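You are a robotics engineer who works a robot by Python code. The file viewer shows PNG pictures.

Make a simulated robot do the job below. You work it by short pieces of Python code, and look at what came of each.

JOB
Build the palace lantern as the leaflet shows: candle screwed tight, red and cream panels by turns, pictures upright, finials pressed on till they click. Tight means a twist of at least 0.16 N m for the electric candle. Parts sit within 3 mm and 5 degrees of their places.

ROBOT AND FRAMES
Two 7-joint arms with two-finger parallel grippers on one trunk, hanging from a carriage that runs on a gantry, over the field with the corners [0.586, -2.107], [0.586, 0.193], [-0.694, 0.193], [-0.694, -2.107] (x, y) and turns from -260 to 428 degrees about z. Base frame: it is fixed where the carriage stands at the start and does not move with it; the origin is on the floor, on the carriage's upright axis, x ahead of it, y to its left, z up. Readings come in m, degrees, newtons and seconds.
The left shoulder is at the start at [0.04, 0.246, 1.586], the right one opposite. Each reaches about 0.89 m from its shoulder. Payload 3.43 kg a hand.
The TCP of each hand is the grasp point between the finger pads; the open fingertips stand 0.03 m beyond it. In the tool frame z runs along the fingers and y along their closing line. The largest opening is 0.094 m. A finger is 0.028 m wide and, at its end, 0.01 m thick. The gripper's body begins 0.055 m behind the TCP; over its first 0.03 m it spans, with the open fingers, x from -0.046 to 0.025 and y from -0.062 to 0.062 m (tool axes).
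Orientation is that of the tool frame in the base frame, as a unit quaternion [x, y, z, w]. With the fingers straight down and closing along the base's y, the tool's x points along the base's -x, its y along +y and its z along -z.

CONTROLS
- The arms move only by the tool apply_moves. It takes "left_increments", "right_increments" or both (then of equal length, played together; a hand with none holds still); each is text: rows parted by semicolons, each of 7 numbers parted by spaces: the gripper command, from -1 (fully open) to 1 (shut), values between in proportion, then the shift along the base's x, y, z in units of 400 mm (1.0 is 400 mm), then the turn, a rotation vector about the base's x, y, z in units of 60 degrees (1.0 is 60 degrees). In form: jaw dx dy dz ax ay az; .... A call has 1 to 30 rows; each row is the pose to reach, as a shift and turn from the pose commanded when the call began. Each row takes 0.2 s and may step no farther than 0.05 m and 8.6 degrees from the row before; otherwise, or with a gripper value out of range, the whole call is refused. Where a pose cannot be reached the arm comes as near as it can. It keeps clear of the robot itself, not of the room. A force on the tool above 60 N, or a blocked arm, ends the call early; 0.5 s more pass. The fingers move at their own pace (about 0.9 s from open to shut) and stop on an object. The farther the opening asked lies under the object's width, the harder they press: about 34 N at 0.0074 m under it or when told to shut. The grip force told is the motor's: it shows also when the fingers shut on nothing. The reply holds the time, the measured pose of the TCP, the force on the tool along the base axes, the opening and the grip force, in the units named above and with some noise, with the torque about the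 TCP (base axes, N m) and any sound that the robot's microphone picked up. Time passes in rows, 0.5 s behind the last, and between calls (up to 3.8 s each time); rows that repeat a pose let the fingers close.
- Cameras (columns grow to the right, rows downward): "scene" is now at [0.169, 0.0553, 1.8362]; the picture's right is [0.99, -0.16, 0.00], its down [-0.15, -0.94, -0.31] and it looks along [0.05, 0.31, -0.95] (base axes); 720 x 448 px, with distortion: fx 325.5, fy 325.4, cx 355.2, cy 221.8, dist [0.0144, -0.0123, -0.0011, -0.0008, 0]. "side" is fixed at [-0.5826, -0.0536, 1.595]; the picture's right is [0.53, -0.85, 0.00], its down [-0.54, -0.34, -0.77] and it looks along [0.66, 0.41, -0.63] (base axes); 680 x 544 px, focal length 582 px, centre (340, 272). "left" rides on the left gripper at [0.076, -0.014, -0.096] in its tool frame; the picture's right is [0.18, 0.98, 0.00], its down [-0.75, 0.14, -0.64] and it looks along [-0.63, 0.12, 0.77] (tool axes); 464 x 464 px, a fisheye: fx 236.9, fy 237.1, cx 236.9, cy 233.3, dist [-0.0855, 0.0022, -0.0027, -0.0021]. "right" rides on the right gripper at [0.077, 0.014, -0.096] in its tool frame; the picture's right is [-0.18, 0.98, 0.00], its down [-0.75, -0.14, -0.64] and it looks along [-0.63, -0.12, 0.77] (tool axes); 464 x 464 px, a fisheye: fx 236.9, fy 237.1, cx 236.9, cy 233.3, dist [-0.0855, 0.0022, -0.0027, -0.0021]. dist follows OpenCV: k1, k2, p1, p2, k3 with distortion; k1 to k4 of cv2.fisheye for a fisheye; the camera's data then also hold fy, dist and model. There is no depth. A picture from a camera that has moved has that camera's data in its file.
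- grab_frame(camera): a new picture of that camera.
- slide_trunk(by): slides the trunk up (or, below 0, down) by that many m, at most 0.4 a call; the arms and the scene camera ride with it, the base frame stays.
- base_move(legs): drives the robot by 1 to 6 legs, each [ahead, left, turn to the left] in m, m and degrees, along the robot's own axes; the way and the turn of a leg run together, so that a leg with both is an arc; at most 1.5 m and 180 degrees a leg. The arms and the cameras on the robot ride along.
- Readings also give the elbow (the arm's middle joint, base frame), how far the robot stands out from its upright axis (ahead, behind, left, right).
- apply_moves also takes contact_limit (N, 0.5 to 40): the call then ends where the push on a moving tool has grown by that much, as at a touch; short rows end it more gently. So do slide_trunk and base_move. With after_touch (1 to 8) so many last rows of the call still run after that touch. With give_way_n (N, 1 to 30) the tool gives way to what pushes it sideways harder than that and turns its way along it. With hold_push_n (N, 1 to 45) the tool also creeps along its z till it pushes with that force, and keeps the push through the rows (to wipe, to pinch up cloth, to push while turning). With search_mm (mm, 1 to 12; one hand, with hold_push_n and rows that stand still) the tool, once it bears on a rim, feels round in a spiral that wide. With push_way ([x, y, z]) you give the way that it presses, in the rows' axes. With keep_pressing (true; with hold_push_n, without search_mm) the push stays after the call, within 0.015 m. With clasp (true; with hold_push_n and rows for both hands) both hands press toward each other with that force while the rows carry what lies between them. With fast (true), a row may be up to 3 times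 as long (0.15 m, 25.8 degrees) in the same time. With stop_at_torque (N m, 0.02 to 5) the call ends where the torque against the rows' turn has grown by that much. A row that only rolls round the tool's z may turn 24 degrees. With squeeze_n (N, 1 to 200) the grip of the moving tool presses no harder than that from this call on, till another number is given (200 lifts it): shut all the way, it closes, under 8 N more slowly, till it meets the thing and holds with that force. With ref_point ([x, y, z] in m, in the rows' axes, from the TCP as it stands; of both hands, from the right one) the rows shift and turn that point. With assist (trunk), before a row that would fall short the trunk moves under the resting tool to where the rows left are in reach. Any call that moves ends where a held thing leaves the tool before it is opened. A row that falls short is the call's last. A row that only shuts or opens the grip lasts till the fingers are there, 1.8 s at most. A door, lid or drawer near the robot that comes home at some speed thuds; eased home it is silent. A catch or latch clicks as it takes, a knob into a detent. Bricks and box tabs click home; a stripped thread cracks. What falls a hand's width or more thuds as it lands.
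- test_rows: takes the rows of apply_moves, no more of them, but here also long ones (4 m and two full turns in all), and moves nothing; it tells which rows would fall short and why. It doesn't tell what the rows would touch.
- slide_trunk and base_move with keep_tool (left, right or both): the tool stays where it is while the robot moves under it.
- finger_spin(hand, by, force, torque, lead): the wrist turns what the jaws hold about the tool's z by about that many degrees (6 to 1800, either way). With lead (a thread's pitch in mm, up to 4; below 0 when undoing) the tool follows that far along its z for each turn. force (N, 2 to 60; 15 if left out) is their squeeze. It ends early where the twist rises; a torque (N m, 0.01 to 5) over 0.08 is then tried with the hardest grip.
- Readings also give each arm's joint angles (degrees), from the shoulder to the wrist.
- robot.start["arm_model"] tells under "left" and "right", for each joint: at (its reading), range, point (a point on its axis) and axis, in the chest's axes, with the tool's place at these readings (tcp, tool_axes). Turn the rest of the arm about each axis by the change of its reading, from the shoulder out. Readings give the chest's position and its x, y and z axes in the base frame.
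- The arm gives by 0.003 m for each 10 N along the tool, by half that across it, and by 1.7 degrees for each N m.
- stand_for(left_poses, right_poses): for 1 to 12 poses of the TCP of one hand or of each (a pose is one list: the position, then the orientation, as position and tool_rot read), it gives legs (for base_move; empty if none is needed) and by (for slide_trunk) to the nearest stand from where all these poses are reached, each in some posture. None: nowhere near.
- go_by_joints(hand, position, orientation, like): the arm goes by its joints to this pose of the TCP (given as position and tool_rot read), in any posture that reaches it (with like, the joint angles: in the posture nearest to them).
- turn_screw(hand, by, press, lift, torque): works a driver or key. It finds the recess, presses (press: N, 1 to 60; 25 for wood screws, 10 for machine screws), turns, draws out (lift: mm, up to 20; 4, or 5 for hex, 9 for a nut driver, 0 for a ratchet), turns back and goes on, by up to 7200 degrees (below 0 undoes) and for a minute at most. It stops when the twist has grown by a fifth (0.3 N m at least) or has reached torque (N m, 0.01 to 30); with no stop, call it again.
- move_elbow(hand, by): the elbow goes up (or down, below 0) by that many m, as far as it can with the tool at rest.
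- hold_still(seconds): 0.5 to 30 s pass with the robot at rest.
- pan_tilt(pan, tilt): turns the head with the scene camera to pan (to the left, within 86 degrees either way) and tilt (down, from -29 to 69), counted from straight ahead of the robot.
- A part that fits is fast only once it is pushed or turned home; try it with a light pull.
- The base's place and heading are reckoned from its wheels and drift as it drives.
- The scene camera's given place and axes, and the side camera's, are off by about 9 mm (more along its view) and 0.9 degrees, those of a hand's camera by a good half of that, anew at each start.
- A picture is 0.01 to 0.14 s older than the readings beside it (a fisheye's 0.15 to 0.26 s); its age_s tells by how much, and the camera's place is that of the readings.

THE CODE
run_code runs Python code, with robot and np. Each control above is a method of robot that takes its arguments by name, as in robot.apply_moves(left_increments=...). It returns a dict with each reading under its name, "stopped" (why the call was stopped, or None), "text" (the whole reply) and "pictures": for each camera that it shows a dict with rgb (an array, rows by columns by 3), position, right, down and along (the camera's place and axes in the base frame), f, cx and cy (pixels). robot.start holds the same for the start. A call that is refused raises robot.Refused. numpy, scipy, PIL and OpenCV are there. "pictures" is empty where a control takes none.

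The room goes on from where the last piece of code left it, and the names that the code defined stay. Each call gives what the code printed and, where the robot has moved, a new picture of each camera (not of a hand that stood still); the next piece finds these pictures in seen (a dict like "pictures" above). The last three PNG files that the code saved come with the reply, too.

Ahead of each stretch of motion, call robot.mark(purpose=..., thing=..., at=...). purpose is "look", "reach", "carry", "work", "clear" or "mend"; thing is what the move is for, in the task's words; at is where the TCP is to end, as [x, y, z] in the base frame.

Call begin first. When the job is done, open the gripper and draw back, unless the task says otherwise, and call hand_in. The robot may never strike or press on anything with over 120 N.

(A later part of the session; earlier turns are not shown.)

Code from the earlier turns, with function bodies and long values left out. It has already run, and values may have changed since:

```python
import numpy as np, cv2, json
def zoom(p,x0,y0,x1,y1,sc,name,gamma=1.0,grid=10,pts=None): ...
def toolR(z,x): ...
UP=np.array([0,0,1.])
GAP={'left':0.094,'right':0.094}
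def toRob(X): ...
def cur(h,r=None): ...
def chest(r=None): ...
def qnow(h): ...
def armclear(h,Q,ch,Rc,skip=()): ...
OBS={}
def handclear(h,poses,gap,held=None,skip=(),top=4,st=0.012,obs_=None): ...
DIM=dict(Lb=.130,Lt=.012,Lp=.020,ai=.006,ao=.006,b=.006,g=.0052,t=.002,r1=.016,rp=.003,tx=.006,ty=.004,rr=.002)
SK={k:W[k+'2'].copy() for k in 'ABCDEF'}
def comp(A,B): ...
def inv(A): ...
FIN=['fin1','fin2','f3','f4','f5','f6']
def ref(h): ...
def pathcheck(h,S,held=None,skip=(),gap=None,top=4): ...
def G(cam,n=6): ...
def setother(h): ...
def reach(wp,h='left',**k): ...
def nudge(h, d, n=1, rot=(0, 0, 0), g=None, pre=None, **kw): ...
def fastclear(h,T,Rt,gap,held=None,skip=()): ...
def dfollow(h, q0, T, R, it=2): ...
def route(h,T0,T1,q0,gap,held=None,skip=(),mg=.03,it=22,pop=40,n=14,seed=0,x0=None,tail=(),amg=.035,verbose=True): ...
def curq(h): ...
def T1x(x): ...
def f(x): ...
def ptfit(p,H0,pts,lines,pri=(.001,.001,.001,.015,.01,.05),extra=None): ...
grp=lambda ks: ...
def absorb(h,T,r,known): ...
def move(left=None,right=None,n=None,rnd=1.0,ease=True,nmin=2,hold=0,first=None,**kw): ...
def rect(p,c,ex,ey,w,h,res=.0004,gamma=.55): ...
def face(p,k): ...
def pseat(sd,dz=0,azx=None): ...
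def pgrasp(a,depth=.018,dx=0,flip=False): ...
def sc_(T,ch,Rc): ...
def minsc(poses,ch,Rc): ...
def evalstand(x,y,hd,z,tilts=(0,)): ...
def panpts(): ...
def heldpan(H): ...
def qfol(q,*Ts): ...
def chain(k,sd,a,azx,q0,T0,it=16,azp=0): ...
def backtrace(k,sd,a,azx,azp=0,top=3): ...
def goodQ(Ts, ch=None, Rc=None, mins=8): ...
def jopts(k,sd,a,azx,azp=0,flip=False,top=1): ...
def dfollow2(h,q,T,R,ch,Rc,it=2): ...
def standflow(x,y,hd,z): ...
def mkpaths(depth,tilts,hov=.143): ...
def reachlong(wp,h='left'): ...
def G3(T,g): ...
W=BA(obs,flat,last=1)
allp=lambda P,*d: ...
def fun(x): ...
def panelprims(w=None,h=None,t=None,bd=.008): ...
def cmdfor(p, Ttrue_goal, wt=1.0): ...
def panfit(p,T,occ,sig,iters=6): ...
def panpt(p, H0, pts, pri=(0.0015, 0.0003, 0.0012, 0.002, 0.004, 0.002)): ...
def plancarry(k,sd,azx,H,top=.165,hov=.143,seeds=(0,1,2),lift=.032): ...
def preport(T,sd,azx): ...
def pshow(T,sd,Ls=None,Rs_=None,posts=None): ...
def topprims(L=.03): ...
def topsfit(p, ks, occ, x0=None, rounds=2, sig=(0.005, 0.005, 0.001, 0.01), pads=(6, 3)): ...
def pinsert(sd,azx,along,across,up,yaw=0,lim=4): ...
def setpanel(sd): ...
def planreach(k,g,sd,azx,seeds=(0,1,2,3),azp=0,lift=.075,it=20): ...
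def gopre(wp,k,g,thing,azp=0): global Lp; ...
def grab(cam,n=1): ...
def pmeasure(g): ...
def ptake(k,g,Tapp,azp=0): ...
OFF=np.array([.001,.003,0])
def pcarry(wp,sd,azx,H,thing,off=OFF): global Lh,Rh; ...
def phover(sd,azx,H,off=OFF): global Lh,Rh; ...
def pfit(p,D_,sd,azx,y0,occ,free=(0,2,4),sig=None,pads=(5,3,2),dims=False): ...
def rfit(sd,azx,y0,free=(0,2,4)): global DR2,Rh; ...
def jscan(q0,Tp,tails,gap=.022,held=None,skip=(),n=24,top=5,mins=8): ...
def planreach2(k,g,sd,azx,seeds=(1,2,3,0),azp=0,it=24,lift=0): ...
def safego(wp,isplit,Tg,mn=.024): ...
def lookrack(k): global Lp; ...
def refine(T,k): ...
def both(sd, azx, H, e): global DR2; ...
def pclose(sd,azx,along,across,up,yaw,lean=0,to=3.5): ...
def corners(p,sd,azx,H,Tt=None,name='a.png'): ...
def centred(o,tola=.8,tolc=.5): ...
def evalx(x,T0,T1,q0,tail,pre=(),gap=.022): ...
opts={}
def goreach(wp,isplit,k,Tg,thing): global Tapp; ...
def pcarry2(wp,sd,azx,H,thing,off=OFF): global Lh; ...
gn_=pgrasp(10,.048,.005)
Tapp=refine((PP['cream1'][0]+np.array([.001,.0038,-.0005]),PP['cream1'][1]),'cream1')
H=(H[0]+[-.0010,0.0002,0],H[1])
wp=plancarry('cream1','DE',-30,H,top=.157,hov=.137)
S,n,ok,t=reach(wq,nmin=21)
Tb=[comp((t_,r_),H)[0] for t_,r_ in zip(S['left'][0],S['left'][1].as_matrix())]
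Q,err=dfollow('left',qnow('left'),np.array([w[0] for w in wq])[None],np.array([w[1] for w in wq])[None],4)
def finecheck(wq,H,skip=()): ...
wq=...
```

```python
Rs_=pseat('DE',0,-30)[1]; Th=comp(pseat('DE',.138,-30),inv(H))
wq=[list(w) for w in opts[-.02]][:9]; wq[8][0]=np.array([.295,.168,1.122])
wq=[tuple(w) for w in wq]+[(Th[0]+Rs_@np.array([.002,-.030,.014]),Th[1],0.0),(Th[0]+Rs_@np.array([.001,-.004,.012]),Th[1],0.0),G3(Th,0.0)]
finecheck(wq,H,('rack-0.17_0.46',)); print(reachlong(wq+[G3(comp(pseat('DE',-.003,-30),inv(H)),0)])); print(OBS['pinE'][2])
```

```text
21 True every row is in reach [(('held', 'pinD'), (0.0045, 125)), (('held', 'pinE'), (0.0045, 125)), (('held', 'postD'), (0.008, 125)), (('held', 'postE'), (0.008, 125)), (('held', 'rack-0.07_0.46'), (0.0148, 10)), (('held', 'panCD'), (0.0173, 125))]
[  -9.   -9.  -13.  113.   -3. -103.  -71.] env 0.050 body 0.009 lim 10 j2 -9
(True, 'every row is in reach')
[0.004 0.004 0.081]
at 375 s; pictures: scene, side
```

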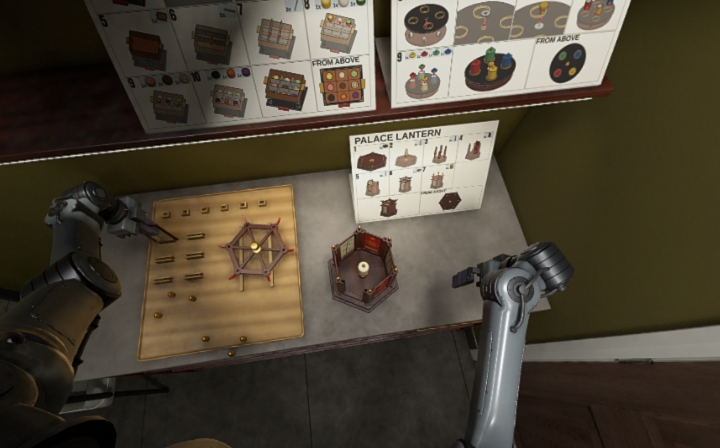

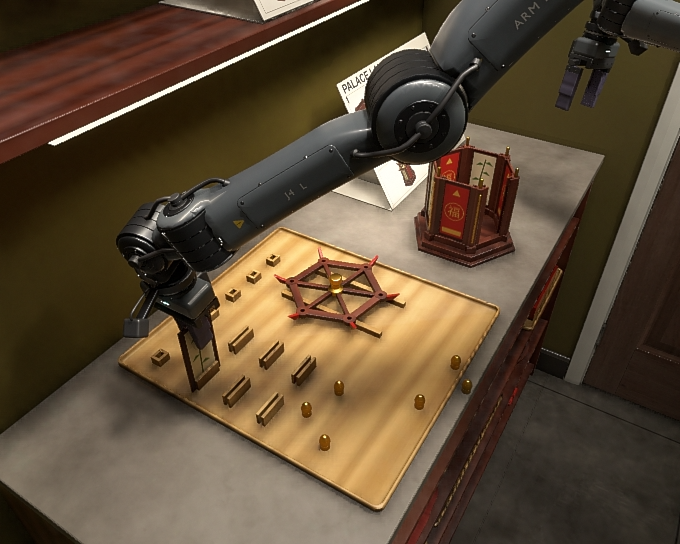

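```python
wp=list(wq)
for i in (-1,-2,-3): wp[i]=(wp[i][0]+OFF,)+wp[i][1:]
robot.mark(purpose='carry',thing='cream panel',at=[float(v) for v in toRob(comp(pseat('DE',0,-30),inv(H))[0])])
move(wp,nmin=26); Lh=G('left',10); o=corners(Lh,'DE',-30,H)
Tc=comp(ref('left'),H); Tm=comp(cur('left'),H); print('cmd - reading at the foot (along,across,up)',(Rs_.T@(Tc[0]-Tm[0])*1000).round(2))
y=both('DE',-30,H,(np.array([(o[0,0]+o[1,0])/2,o[:,1].mean(),o[:,2].mean()])/1000,np.eye(3)))
```

```text
t 381.0 stopped: None
  left [0.3896, 0.2015, 1.1502] F [1.2, -0.5, -0.5] T [0.02, -0.04, 0.02] gap 0.0074 grip 18.8 q [-8.7, -8.0, -13.4, 113.0, -1.6, -103.3, -72.2]
  left joints allow a turn about the tool's z of: [20.0, -40.0] | chest position: [0.2583, -0.1592, 1.6019]
  err mm [1.  0.3 0. ] deg [ 0.16  0.12 -0.28]
left DE shift [1.51 1.72 0.  ] yaw -0.19 sd [0.3  0.22 0.62] rms 0.036
E post shift [-0.07  0.04] panel shift [-0.26  0.14] -> gap to core 1.18 across 1.93 up 7.32
D post shift [ 0.17 -0.13] panel shift [0.   0.02] -> gap to core 3.20 across 1.87 up 7.11
along -1.01 across 1.90 yaw -0.05 up 7.21
cmd - reading at the foot (along,across,up) [-0.3  -0.74 -0.01]
right DE shift [ 1.78  1.67 -0.24] yaw 0.0 sd [1.41 0.85 1.2 ] rms 0.064
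right pos [-1.01  1.9   7.21] rot [0. 0. 0.] dims [-0.5  0.   0.3] rms 0.000
at 381 s; pictures: scene, left, side, a.png, b.png
```

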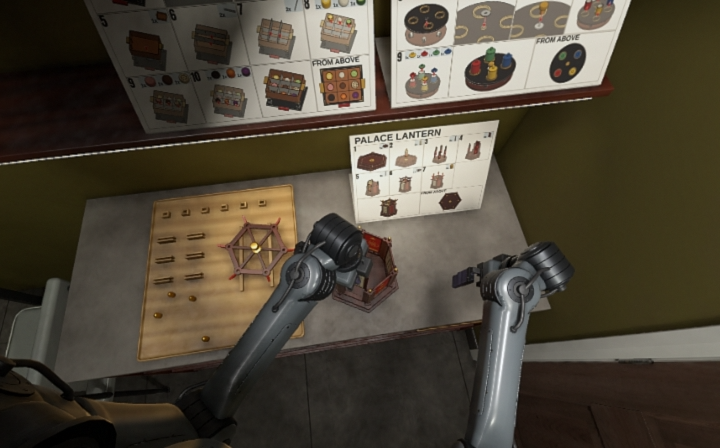

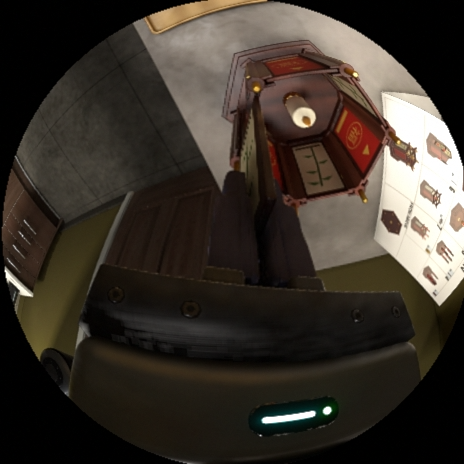

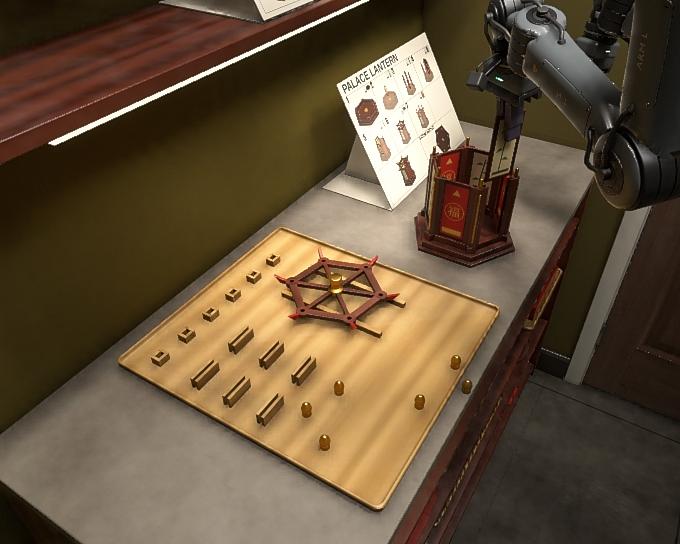

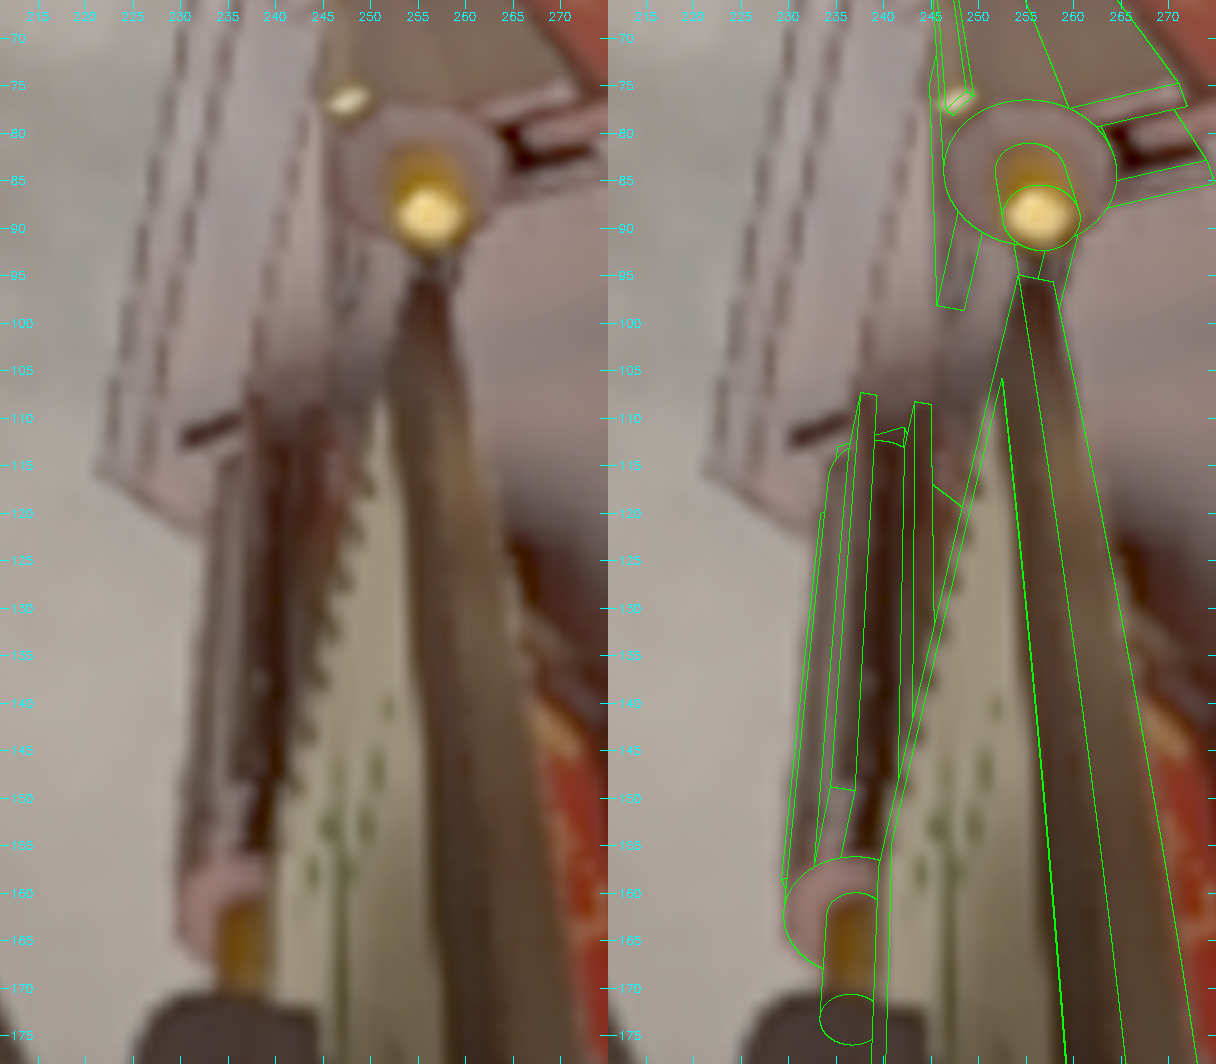

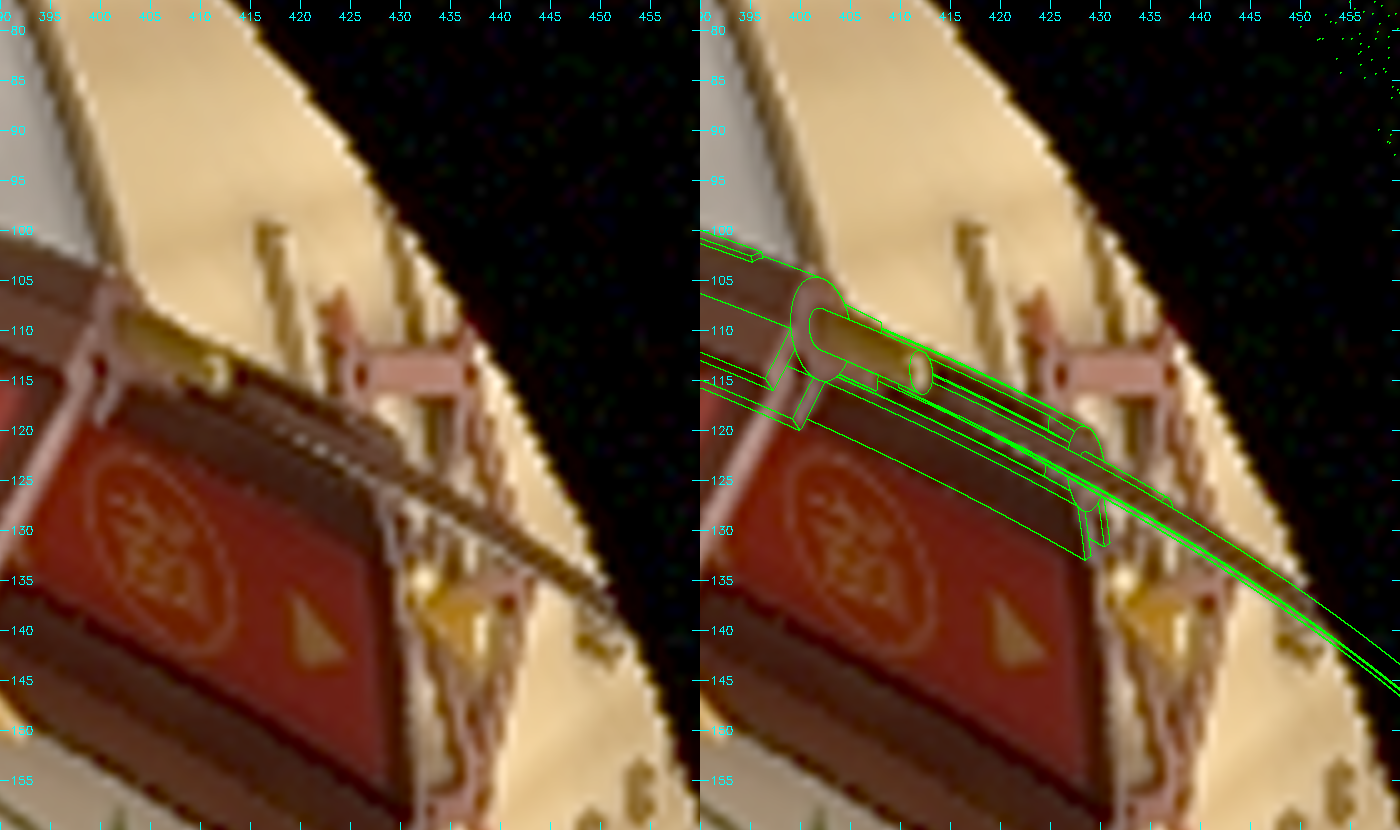

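```python
robot.mark(purpose='work',thing='cream panel',at=[float(v) for v in toRob(comp(pseat('DE',0,-30),inv(H))[0])])
z0=cur('left')[0][2]
r=nudge('left',[0,0,-(DIM['Lb']+.010)],20,pre=Rs_@np.array([0.95,-1.95,-3.0])/1000,contact_limit=4)
print('travel',z0-cur('left')[0][2])
```

```text
t 382.4 stopped: stopped in row 4 (left hand): the force on the tool changed by as much as was asked; the commanded pose now lies on the row's line, as far along as the tool got
  left [0.3878, 0.1973, 1.1426] F [0.1, 0.1, 0.9] T [-0.02, -0.03, -0.03] gap 0.0074 grip 19.0 q [-9.4, -7.9, -13.5, 112.6, -1.7, -102.2, -72.1]
  left joints allow a turn about the tool's z of: [20.0, -50.0] | chest position: [0.2583, -0.1591, 1.6018]
  moved mm [-1.8 -4.2 -7.6]
travel 0.007599999999999829
at 382 s; pictures: scene, left, side
```

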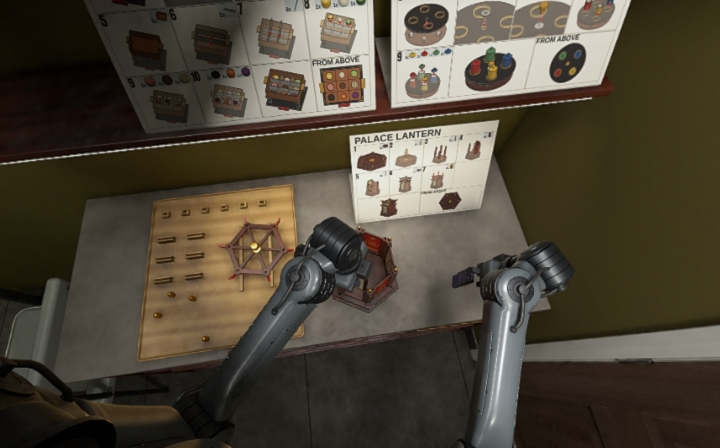

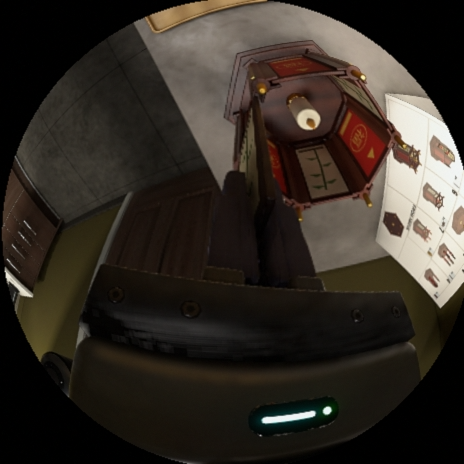

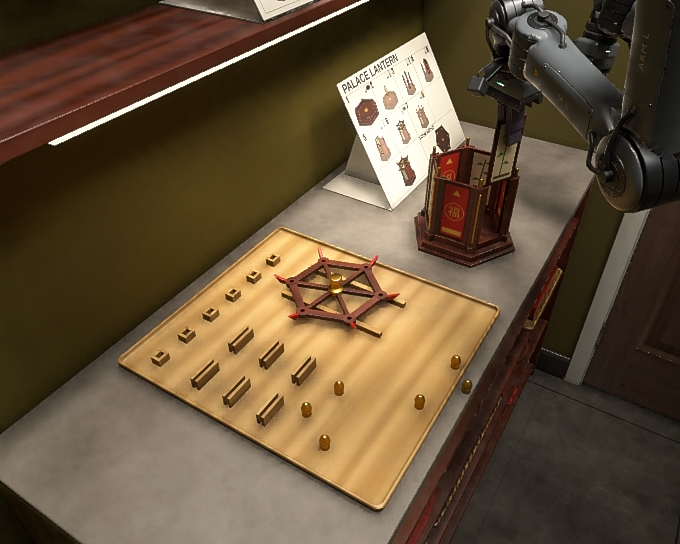

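```python
Lh=G('left',10); o=corners(Lh,'DE',-30,H)
```

```text
left DE shift [0.09 1.46 0.01] yaw -0.32 sd [0.31 0.24 0.66] rms 0.037
E post shift [-0.    0.01] panel shift [ 0.15 -0.26] -> gap to core 3.14 across -2.12 up -0.30
D post shift [ 0.03 -0.05] panel shift [-0.   -0.11] -> gap to core 1.03 across -1.86 up -0.51
along 1.06 across -1.99 yaw 0.23 up -0.40
at 382 s; pictures: a.png
```

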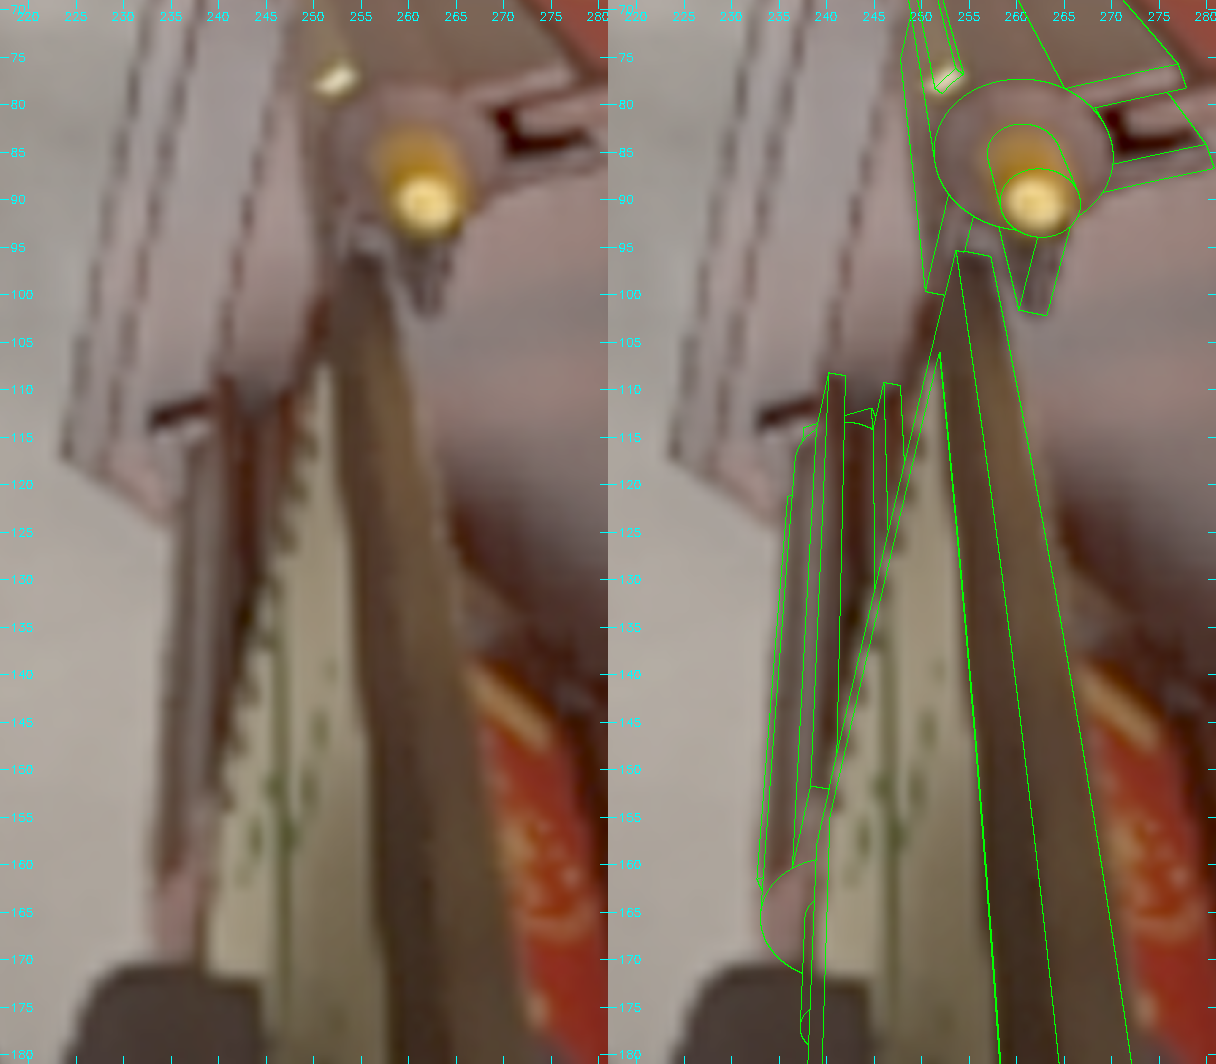

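```python
z0=cur('left')[0][2]; Rs_=pseat('DE',0,-30)[1]
r=nudge('left',[0,0,-(DIM['Lb']+.007)],20,pre=Rs_@np.array([-0.8,1.5,0.8])/1000,contact_limit=4)
print('travel',z0-cur('left')[0][2])
if z0-cur('left')[0][2]<.02:
    Lh=G('left',10); o=corners(Lh,'DE',-30,H)
```

```text
t 389.0 stopped: stopped in row 22 (left hand): the force on the tool changed by as much as was asked; the commanded pose now lies on the row's line, as far along as the tool got
  left [0.3883, 0.2012, 1.0116] F [-0.2, 0.0, 0.5] T [0.02, -0.03, -0.02] gap 0.0074 grip 19.1 q [-8.9, -7.7, -10.0, 91.7, -3.7, -81.7, -73.5]
  left joints allow a turn about the tool's z of: [250.0, -40.0] | chest position: [0.2583, -0.1591, 1.6018]
  moved mm [   0.5    3.9 -131. ]
travel 0.131
at 389 s; pictures: scene, left, side
```

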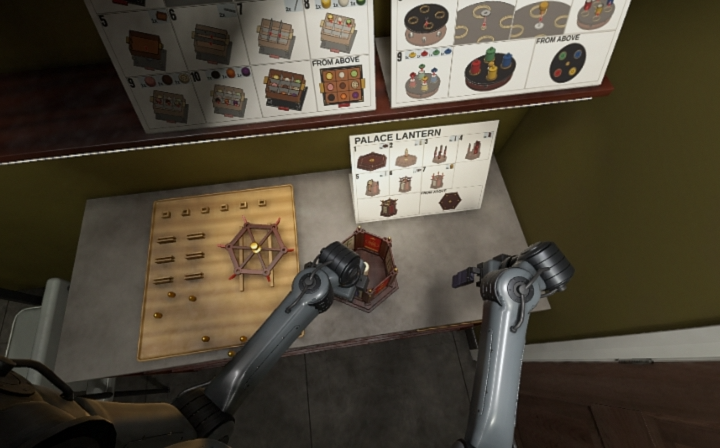

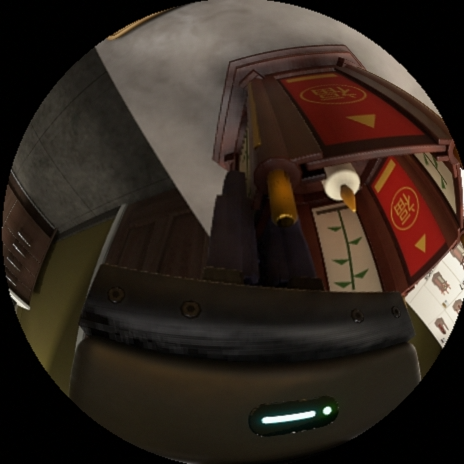

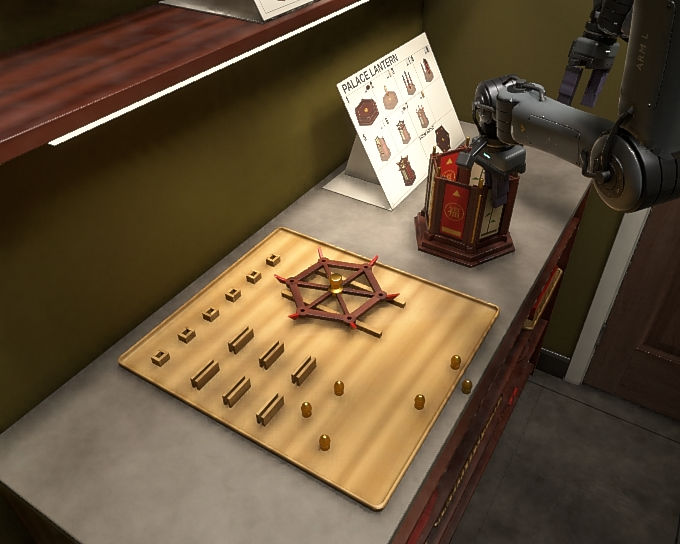

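```python
setpanel('DE')
for k in W:
    if k.startswith('cr') or k.startswith('knob') or k.startswith('tip') or k in FIN: print(k,np.round(W[k],4))
print({k:(np.round(v[0],4),np.round(v[2],4)) for k,v in OBS.items() if k in('knob','crown0','crtip0','spoke0','rail1','rail2','candle','flame','fin1')})
S_=G('side',16); Sc=G('scene',16)
zoom(S_,270,240,410,345,10,'a.png',gamma=.8)
zoom(Sc,210,205,305,300,12,'b.png',gamma=.8)
zoom(S_,335,30,470,200,8,'c.png')
```

```text
cr1 [0.1385 0.3075 0.8848]
cr2 [0.1949 0.3709 0.8849]
cr3 [0.0554 0.3246 0.8849]
cr4 [0.1682 0.4516 0.8849]
cr5 [0.0852 0.4687 0.8851]
cr6 [0.0287 0.4054 0.8849]
fin1 [0.0664 0.1284 0.8746]
fin2 [0.0326 0.0947 0.8703]
f3 [-0.079   0.2627  0.8735]
f4 [-0.1402  0.2829  0.8736]
knob [0.1123 0.3882 0.9091]
f6 [-0.0373  0.1434  0.8741]
f5 [-0.1744  0.2278  0.873 ]
{'knob': (array([0.114 , 0.3885, 0.884 ]), array([0.014 , 0.0135, 0.024 ])), 'candle': (array([0.4275, 0.263 , 0.9175]), array([0.0155, 0.016 , 0.0375])), 'flame': (array([0.4275, 0.263 , 0.966 ]), array([0.0045, 0.005 , 0.016 ])), 'fin1': (array([0.0673, 0.1285, 0.8722]), array([0.009, 0.009, 0.012])), 'crown0': (array([0.1678, 0.3396, 0.8786]), array([0.0425, 0.01  , 0.004 ])), 'crtip0': (array([0.1448, 0.2922, 0.8855]), array([0.0172, 0.003 , 0.004 ])), 'spoke0': (array([0.1262, 0.3482, 0.8786]), array([0.0425, 0.004 , 0.004 ])), 'rail1': (array([0.0635, 0.3695, 0.8615]), array([0.0055, 0.1055, 0.0115])), 'rail2': (array([0.1535, 0.3695, 0.8615]), array([0.0055, 0.1055, 0.0115]))}
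at 389 s; pictures: a.png, b.png, c.png
```

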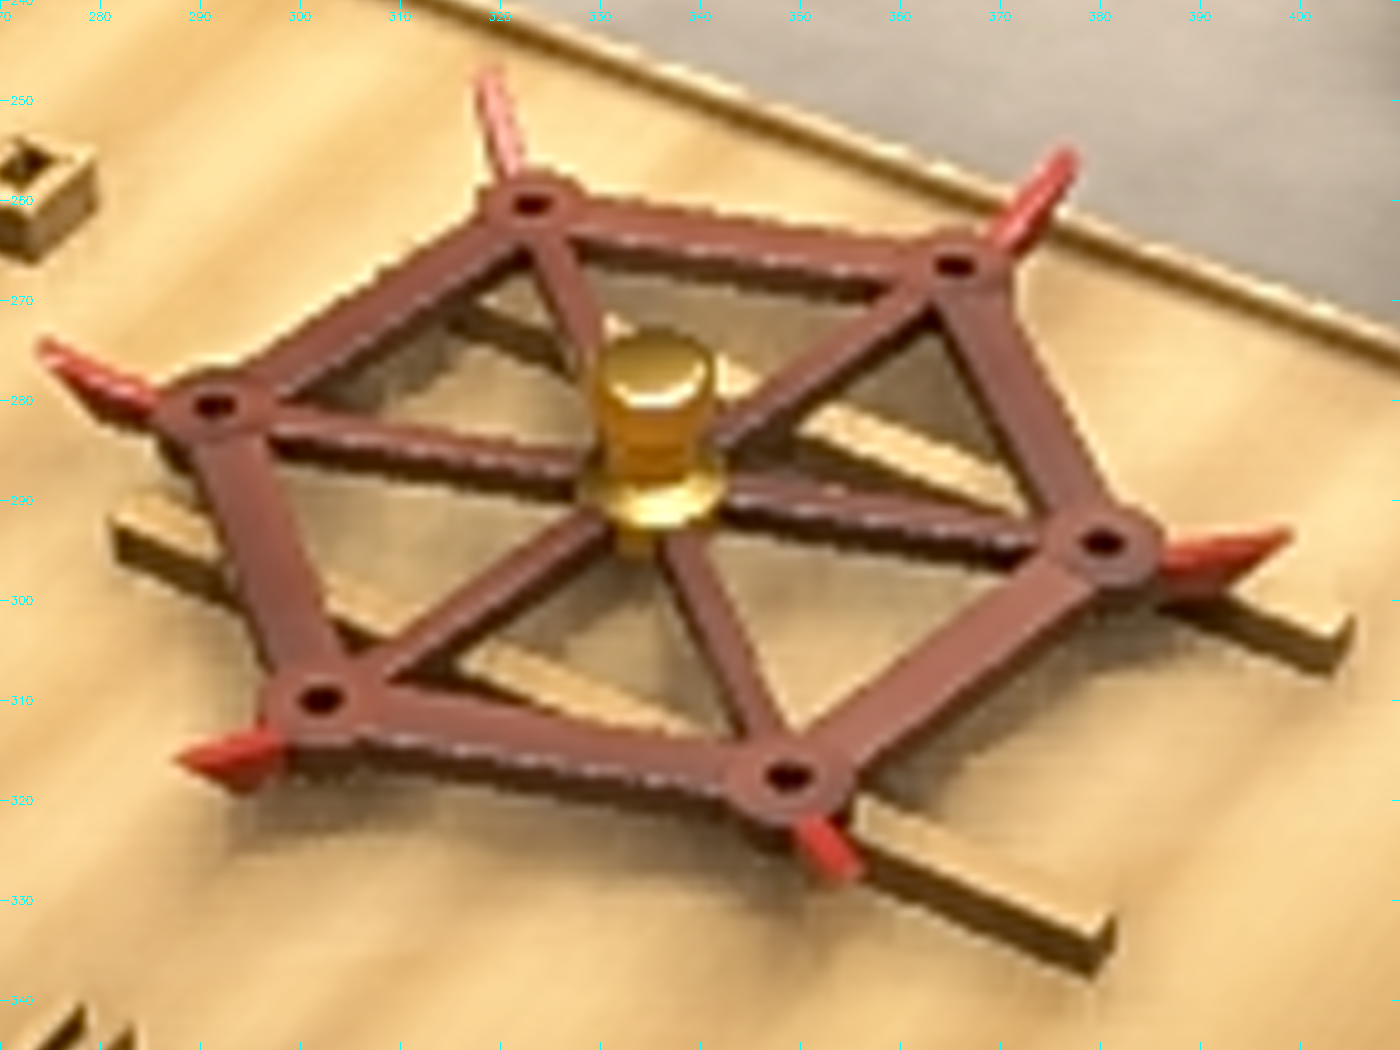

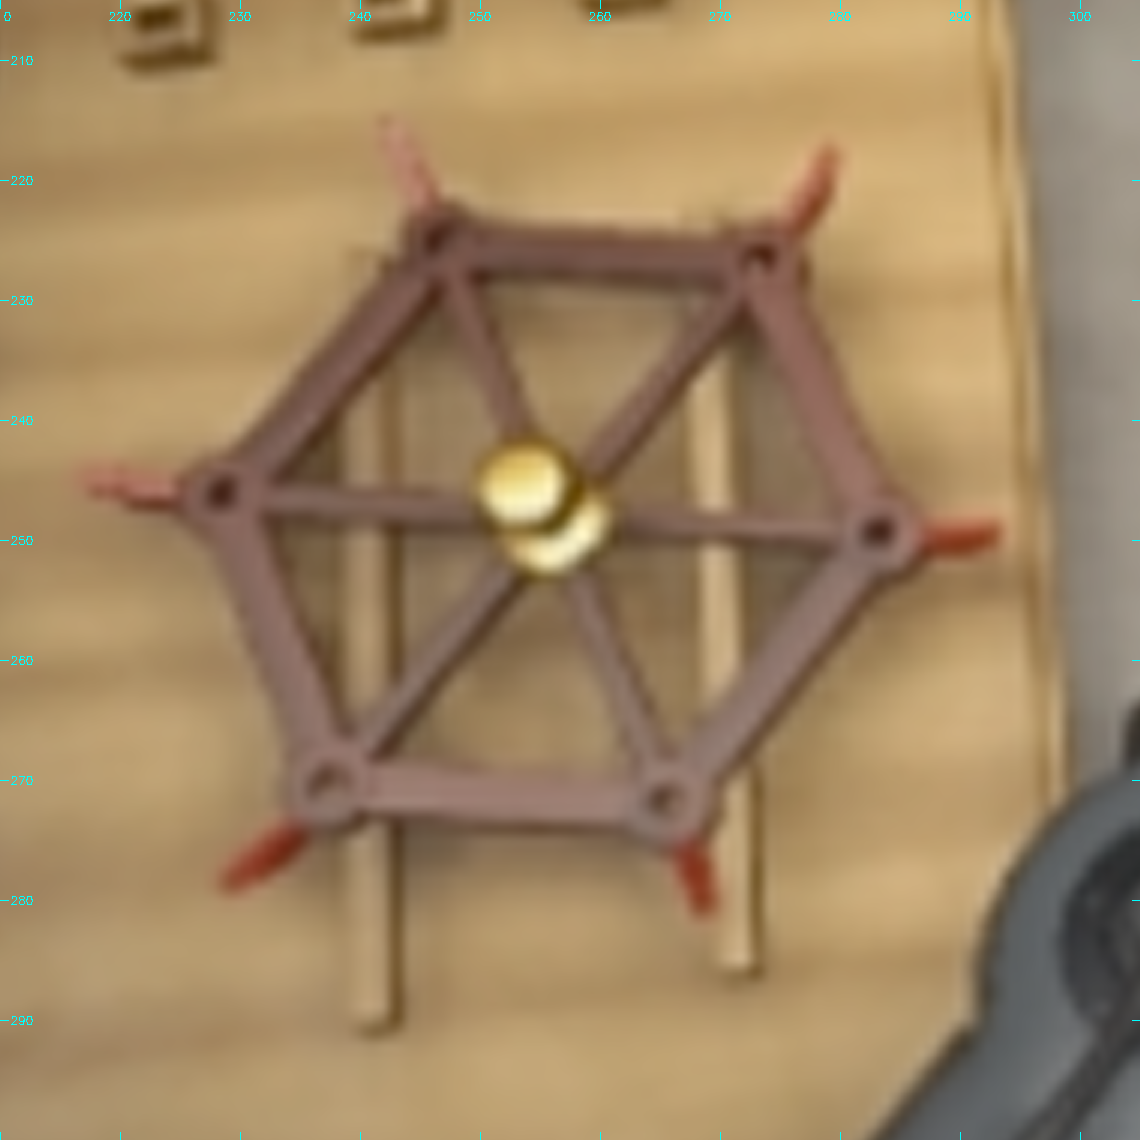

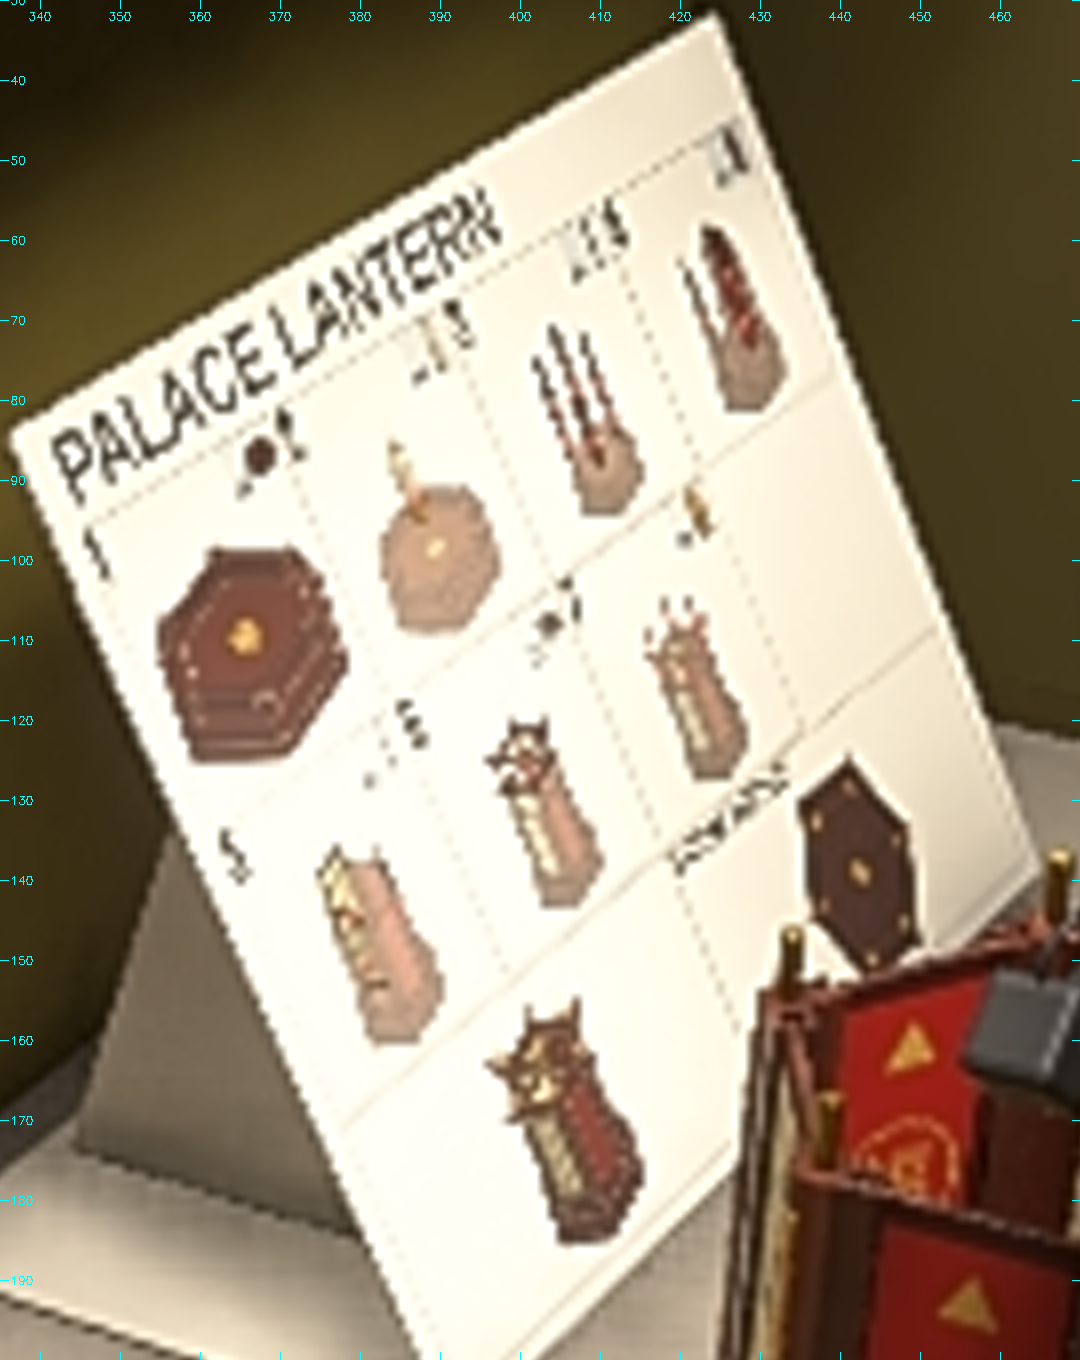

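```python
CC=np.mean([W['cr%d'%i] for i in range(1,7)],0); caz=np.degrees(np.angle(np.mean([np.exp(6j*np.arctan2(*(W['cr%d'%i]-CC)[1::-1])) for i in range(1,7)])))/6
LC=np.mean([SK[k] for k in 'ABCDEF'],0); laz=np.degrees(np.angle(np.mean([np.exp(6j*np.arctan2(*(SK[k]-LC)[1::-1])) for k in 'ABCDEF'])))/6
print(CC,caz,LC,laz,[round(np.linalg.norm(W['cr%d'%i]-CC),4) for i in range(1,7)])
def Rdown(azx): r=np.radians(azx); return toolR(np.array([0,0,-1.]),-np.array([np.cos(r),np.sin(r),0]))
t1,R1=ref('left'); Tl=(t1+UP*.08,R1); ql=qfol(qnow('left'),(t1+UP*.04,R1),Tl); setother('left'); pre=[(t1+UP*.06,R1,.018),G3(Tl,.02)]; GAP['left']=.018
for azp in (caz-10.4,caz+60-10.4):
    Tg=(np.r_[CC[:2],.9195],Rdown(azp)); Tp=(Tg[0]+UP*.05,Tg[1])
    rw,bx,Q=route('left',Tl,Tp,ql,.04,tail=[Tg],it=16,seed=0,mg=.025,amg=.036)
    for az2 in (laz%60-70.4,laz%60-10.4,laz%60+49.6):
        print(round(azp,1),round(az2,1),end=' '); route('left',(Tg[0]+UP*.03,Tg[1]),(np.r_[LC[:2],1.115],Rdown(az2)),Q[-1],.02,tail=[(np.r_[LC[:2],1.07],Rdown(az2))],it=10,seed=0,mg=.01,skip=('knob',))
```

```text
[0.1118 0.3881 0.8849] -11.682998838158921 [0.4259 0.2634 0.8972] -29.58914399995251 [np.float64(0.0849), np.float64(0.0849), np.float64(0.0849), np.float64(0.0849), np.float64(0.0849), np.float64(0.0849)]
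len 0.37 turn 37 dj 87 hand +0.000 env 0.102 body 0.050 lim 22 j2 2 pen 0.03 qend [  1.   7.  24.  66. -17. -68. -87.]
-22.1 -40.0 len 0.39 turn 22 dj 61 hand +0.002 env 0.081 body 0.036 lim 14 j2 -4 pen 0.20 qend [  6.  -2. -18.  88. -10. -94. -68.]
-22.1 20.0 len 0.38 turn 44 dj 71 hand +0.004 env 0.061 body 0.044 lim 14 j2 -2 pen 0.14 qend [  6.  -2. -24.  87.  18. -94. -30.]
-22.1 80.0 len 0.38 turn 103 dj 117 hand +0.007 env 0.077 body 0.042 lim 13 j2 -2 pen 0.14 qend [  8.  -2. -29.  85.  38. -94.  15.]
len 0.38 turn 73 dj 70 hand +0.005 env 0.097 body 0.047 lim 20 j2 -2 pen 0.15 qend [  4.  -1.  31.  66.   9. -69. -57.]
37.9 -40.0 len 0.39 turn 78 dj 61 hand +0.002 env 0.072 body 0.041 lim 14 j2 -3 pen 0.17 qend [  6.  -2. -19.  88.  -3. -94. -73.]
37.9 20.0 len 0.38 turn 22 dj 72 hand +0.004 env 0.097 body 0.044 lim 14 j2 -2 pen 0.14 qend [  7.  -2. -26.  87.  24. -94. -34.]
37.9 80.0 len 0.39 turn 45 dj 89 hand +0.005 env 0.069 body 0.040 lim 11 j2 -2 pen 0.15 qend [  9.  -2. -30.  83.  48. -94.   6.]
at 389 s; pictures: none, as the robot has not moved
```

```python
azp=caz-10.4; Tg=(np.r_[CC[:2],.9195],Rdown(azp)); Tp=(Tg[0]+UP*.048,Tg[1])
rw,bx,Q=route('left',Tl,Tp,ql,.04,tail=[Tg],it=20,seed=0,mg=.025,amg=.036)
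wp=pre+[(a,b,g) for (a,b,c),g in zip(rw,[.024,.03,.036,.04,.04,.04,.04,.04])]
S,n,ok,t=reach(wp); print(n,ok,t[:150]); pathcheck('left',S,gap=.04,top=6,skip=('panDE','postD','postE')); print(np.array([w[0] for w in wp]).round(3))
hc=fastclear('left',np.array([w[0] for w in wp[2:]]),np.array([w[1] for w in wp[2:]]),.04,None,()); print(hc.round(3))
ok2,t=reachlong(wp+[G3(Tg,0),G3(Tp,0),(np.array([.25,.33,1.10]),Rdown(-30),0),(np.r_[LC[:2],1.115],Rdown(-40),0),(np.r_[LC[:2],1.06],Rdown(-40),0)]); print(ok2,t[:200])
if ok and ok2 and hc.min()>.015:
    robot.mark(purpose='reach',thing='crown',at=[float(v) for v in toRob(Tg[0])])
    move(wp,first=.018); Lp=G('left',10); Rp=G('right',10); Sp=G('side',10)
    zoom(Lp,100,20,400,260,5,'a.png',gamma=.8)
```

```text
len 0.38 turn 38 dj 83 hand +0.003 env 0.103 body 0.057 lim 19 j2 2 pen 0.02 qend [  1.   7.  24.  66. -16. -68. -87.]
12 True every row is in reach
[(('tip', 'pinE'), (0.0254, 2)), (('tip', 'pinD'), (0.0259, 0)), (('finger', 'pinE'), (0.0269, 0)), (('tip', 'knob'), (0.0295, 11)), (('finger', 'pinD'), (0.0296, 0)), (('tip', 'panCD'), (0.0308, 0))]
[[0.39  0.202 1.072]
 [0.39  0.202 1.092]
 [0.324 0.231 1.103]
 [0.268 0.262 1.095]
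 [0.222 0.293 1.073]
 [0.185 0.323 1.044]
 [0.157 0.349 1.012]
 [0.136 0.37  0.985]
 [0.121 0.383 0.968]
 [0.112 0.388 0.968]]
[0.034 0.062 0.099 0.113 0.081 0.049 0.03  0.03 ]
True every row is in reach
t 392.6 stopped: None
  left [0.1118, 0.3863, 0.969] F [-0.3, 0.7, 0.3] T [-0.02, -0.03, 0.01] gap 0.0397 grip 0.0 q [-1.6, 4.4, 28.2, 77.4, -22.0, -77.2, -84.7]
  left joints allow a turn about the tool's z of: [180.0, -360.0] | chest position: [0.2583, -0.1591, 1.6019]
  err mm [ 2.2 -0.1  1.5] deg [-0.04 -0.22  0.08]
at 393 s; pictures: scene, left, side, a.png
```

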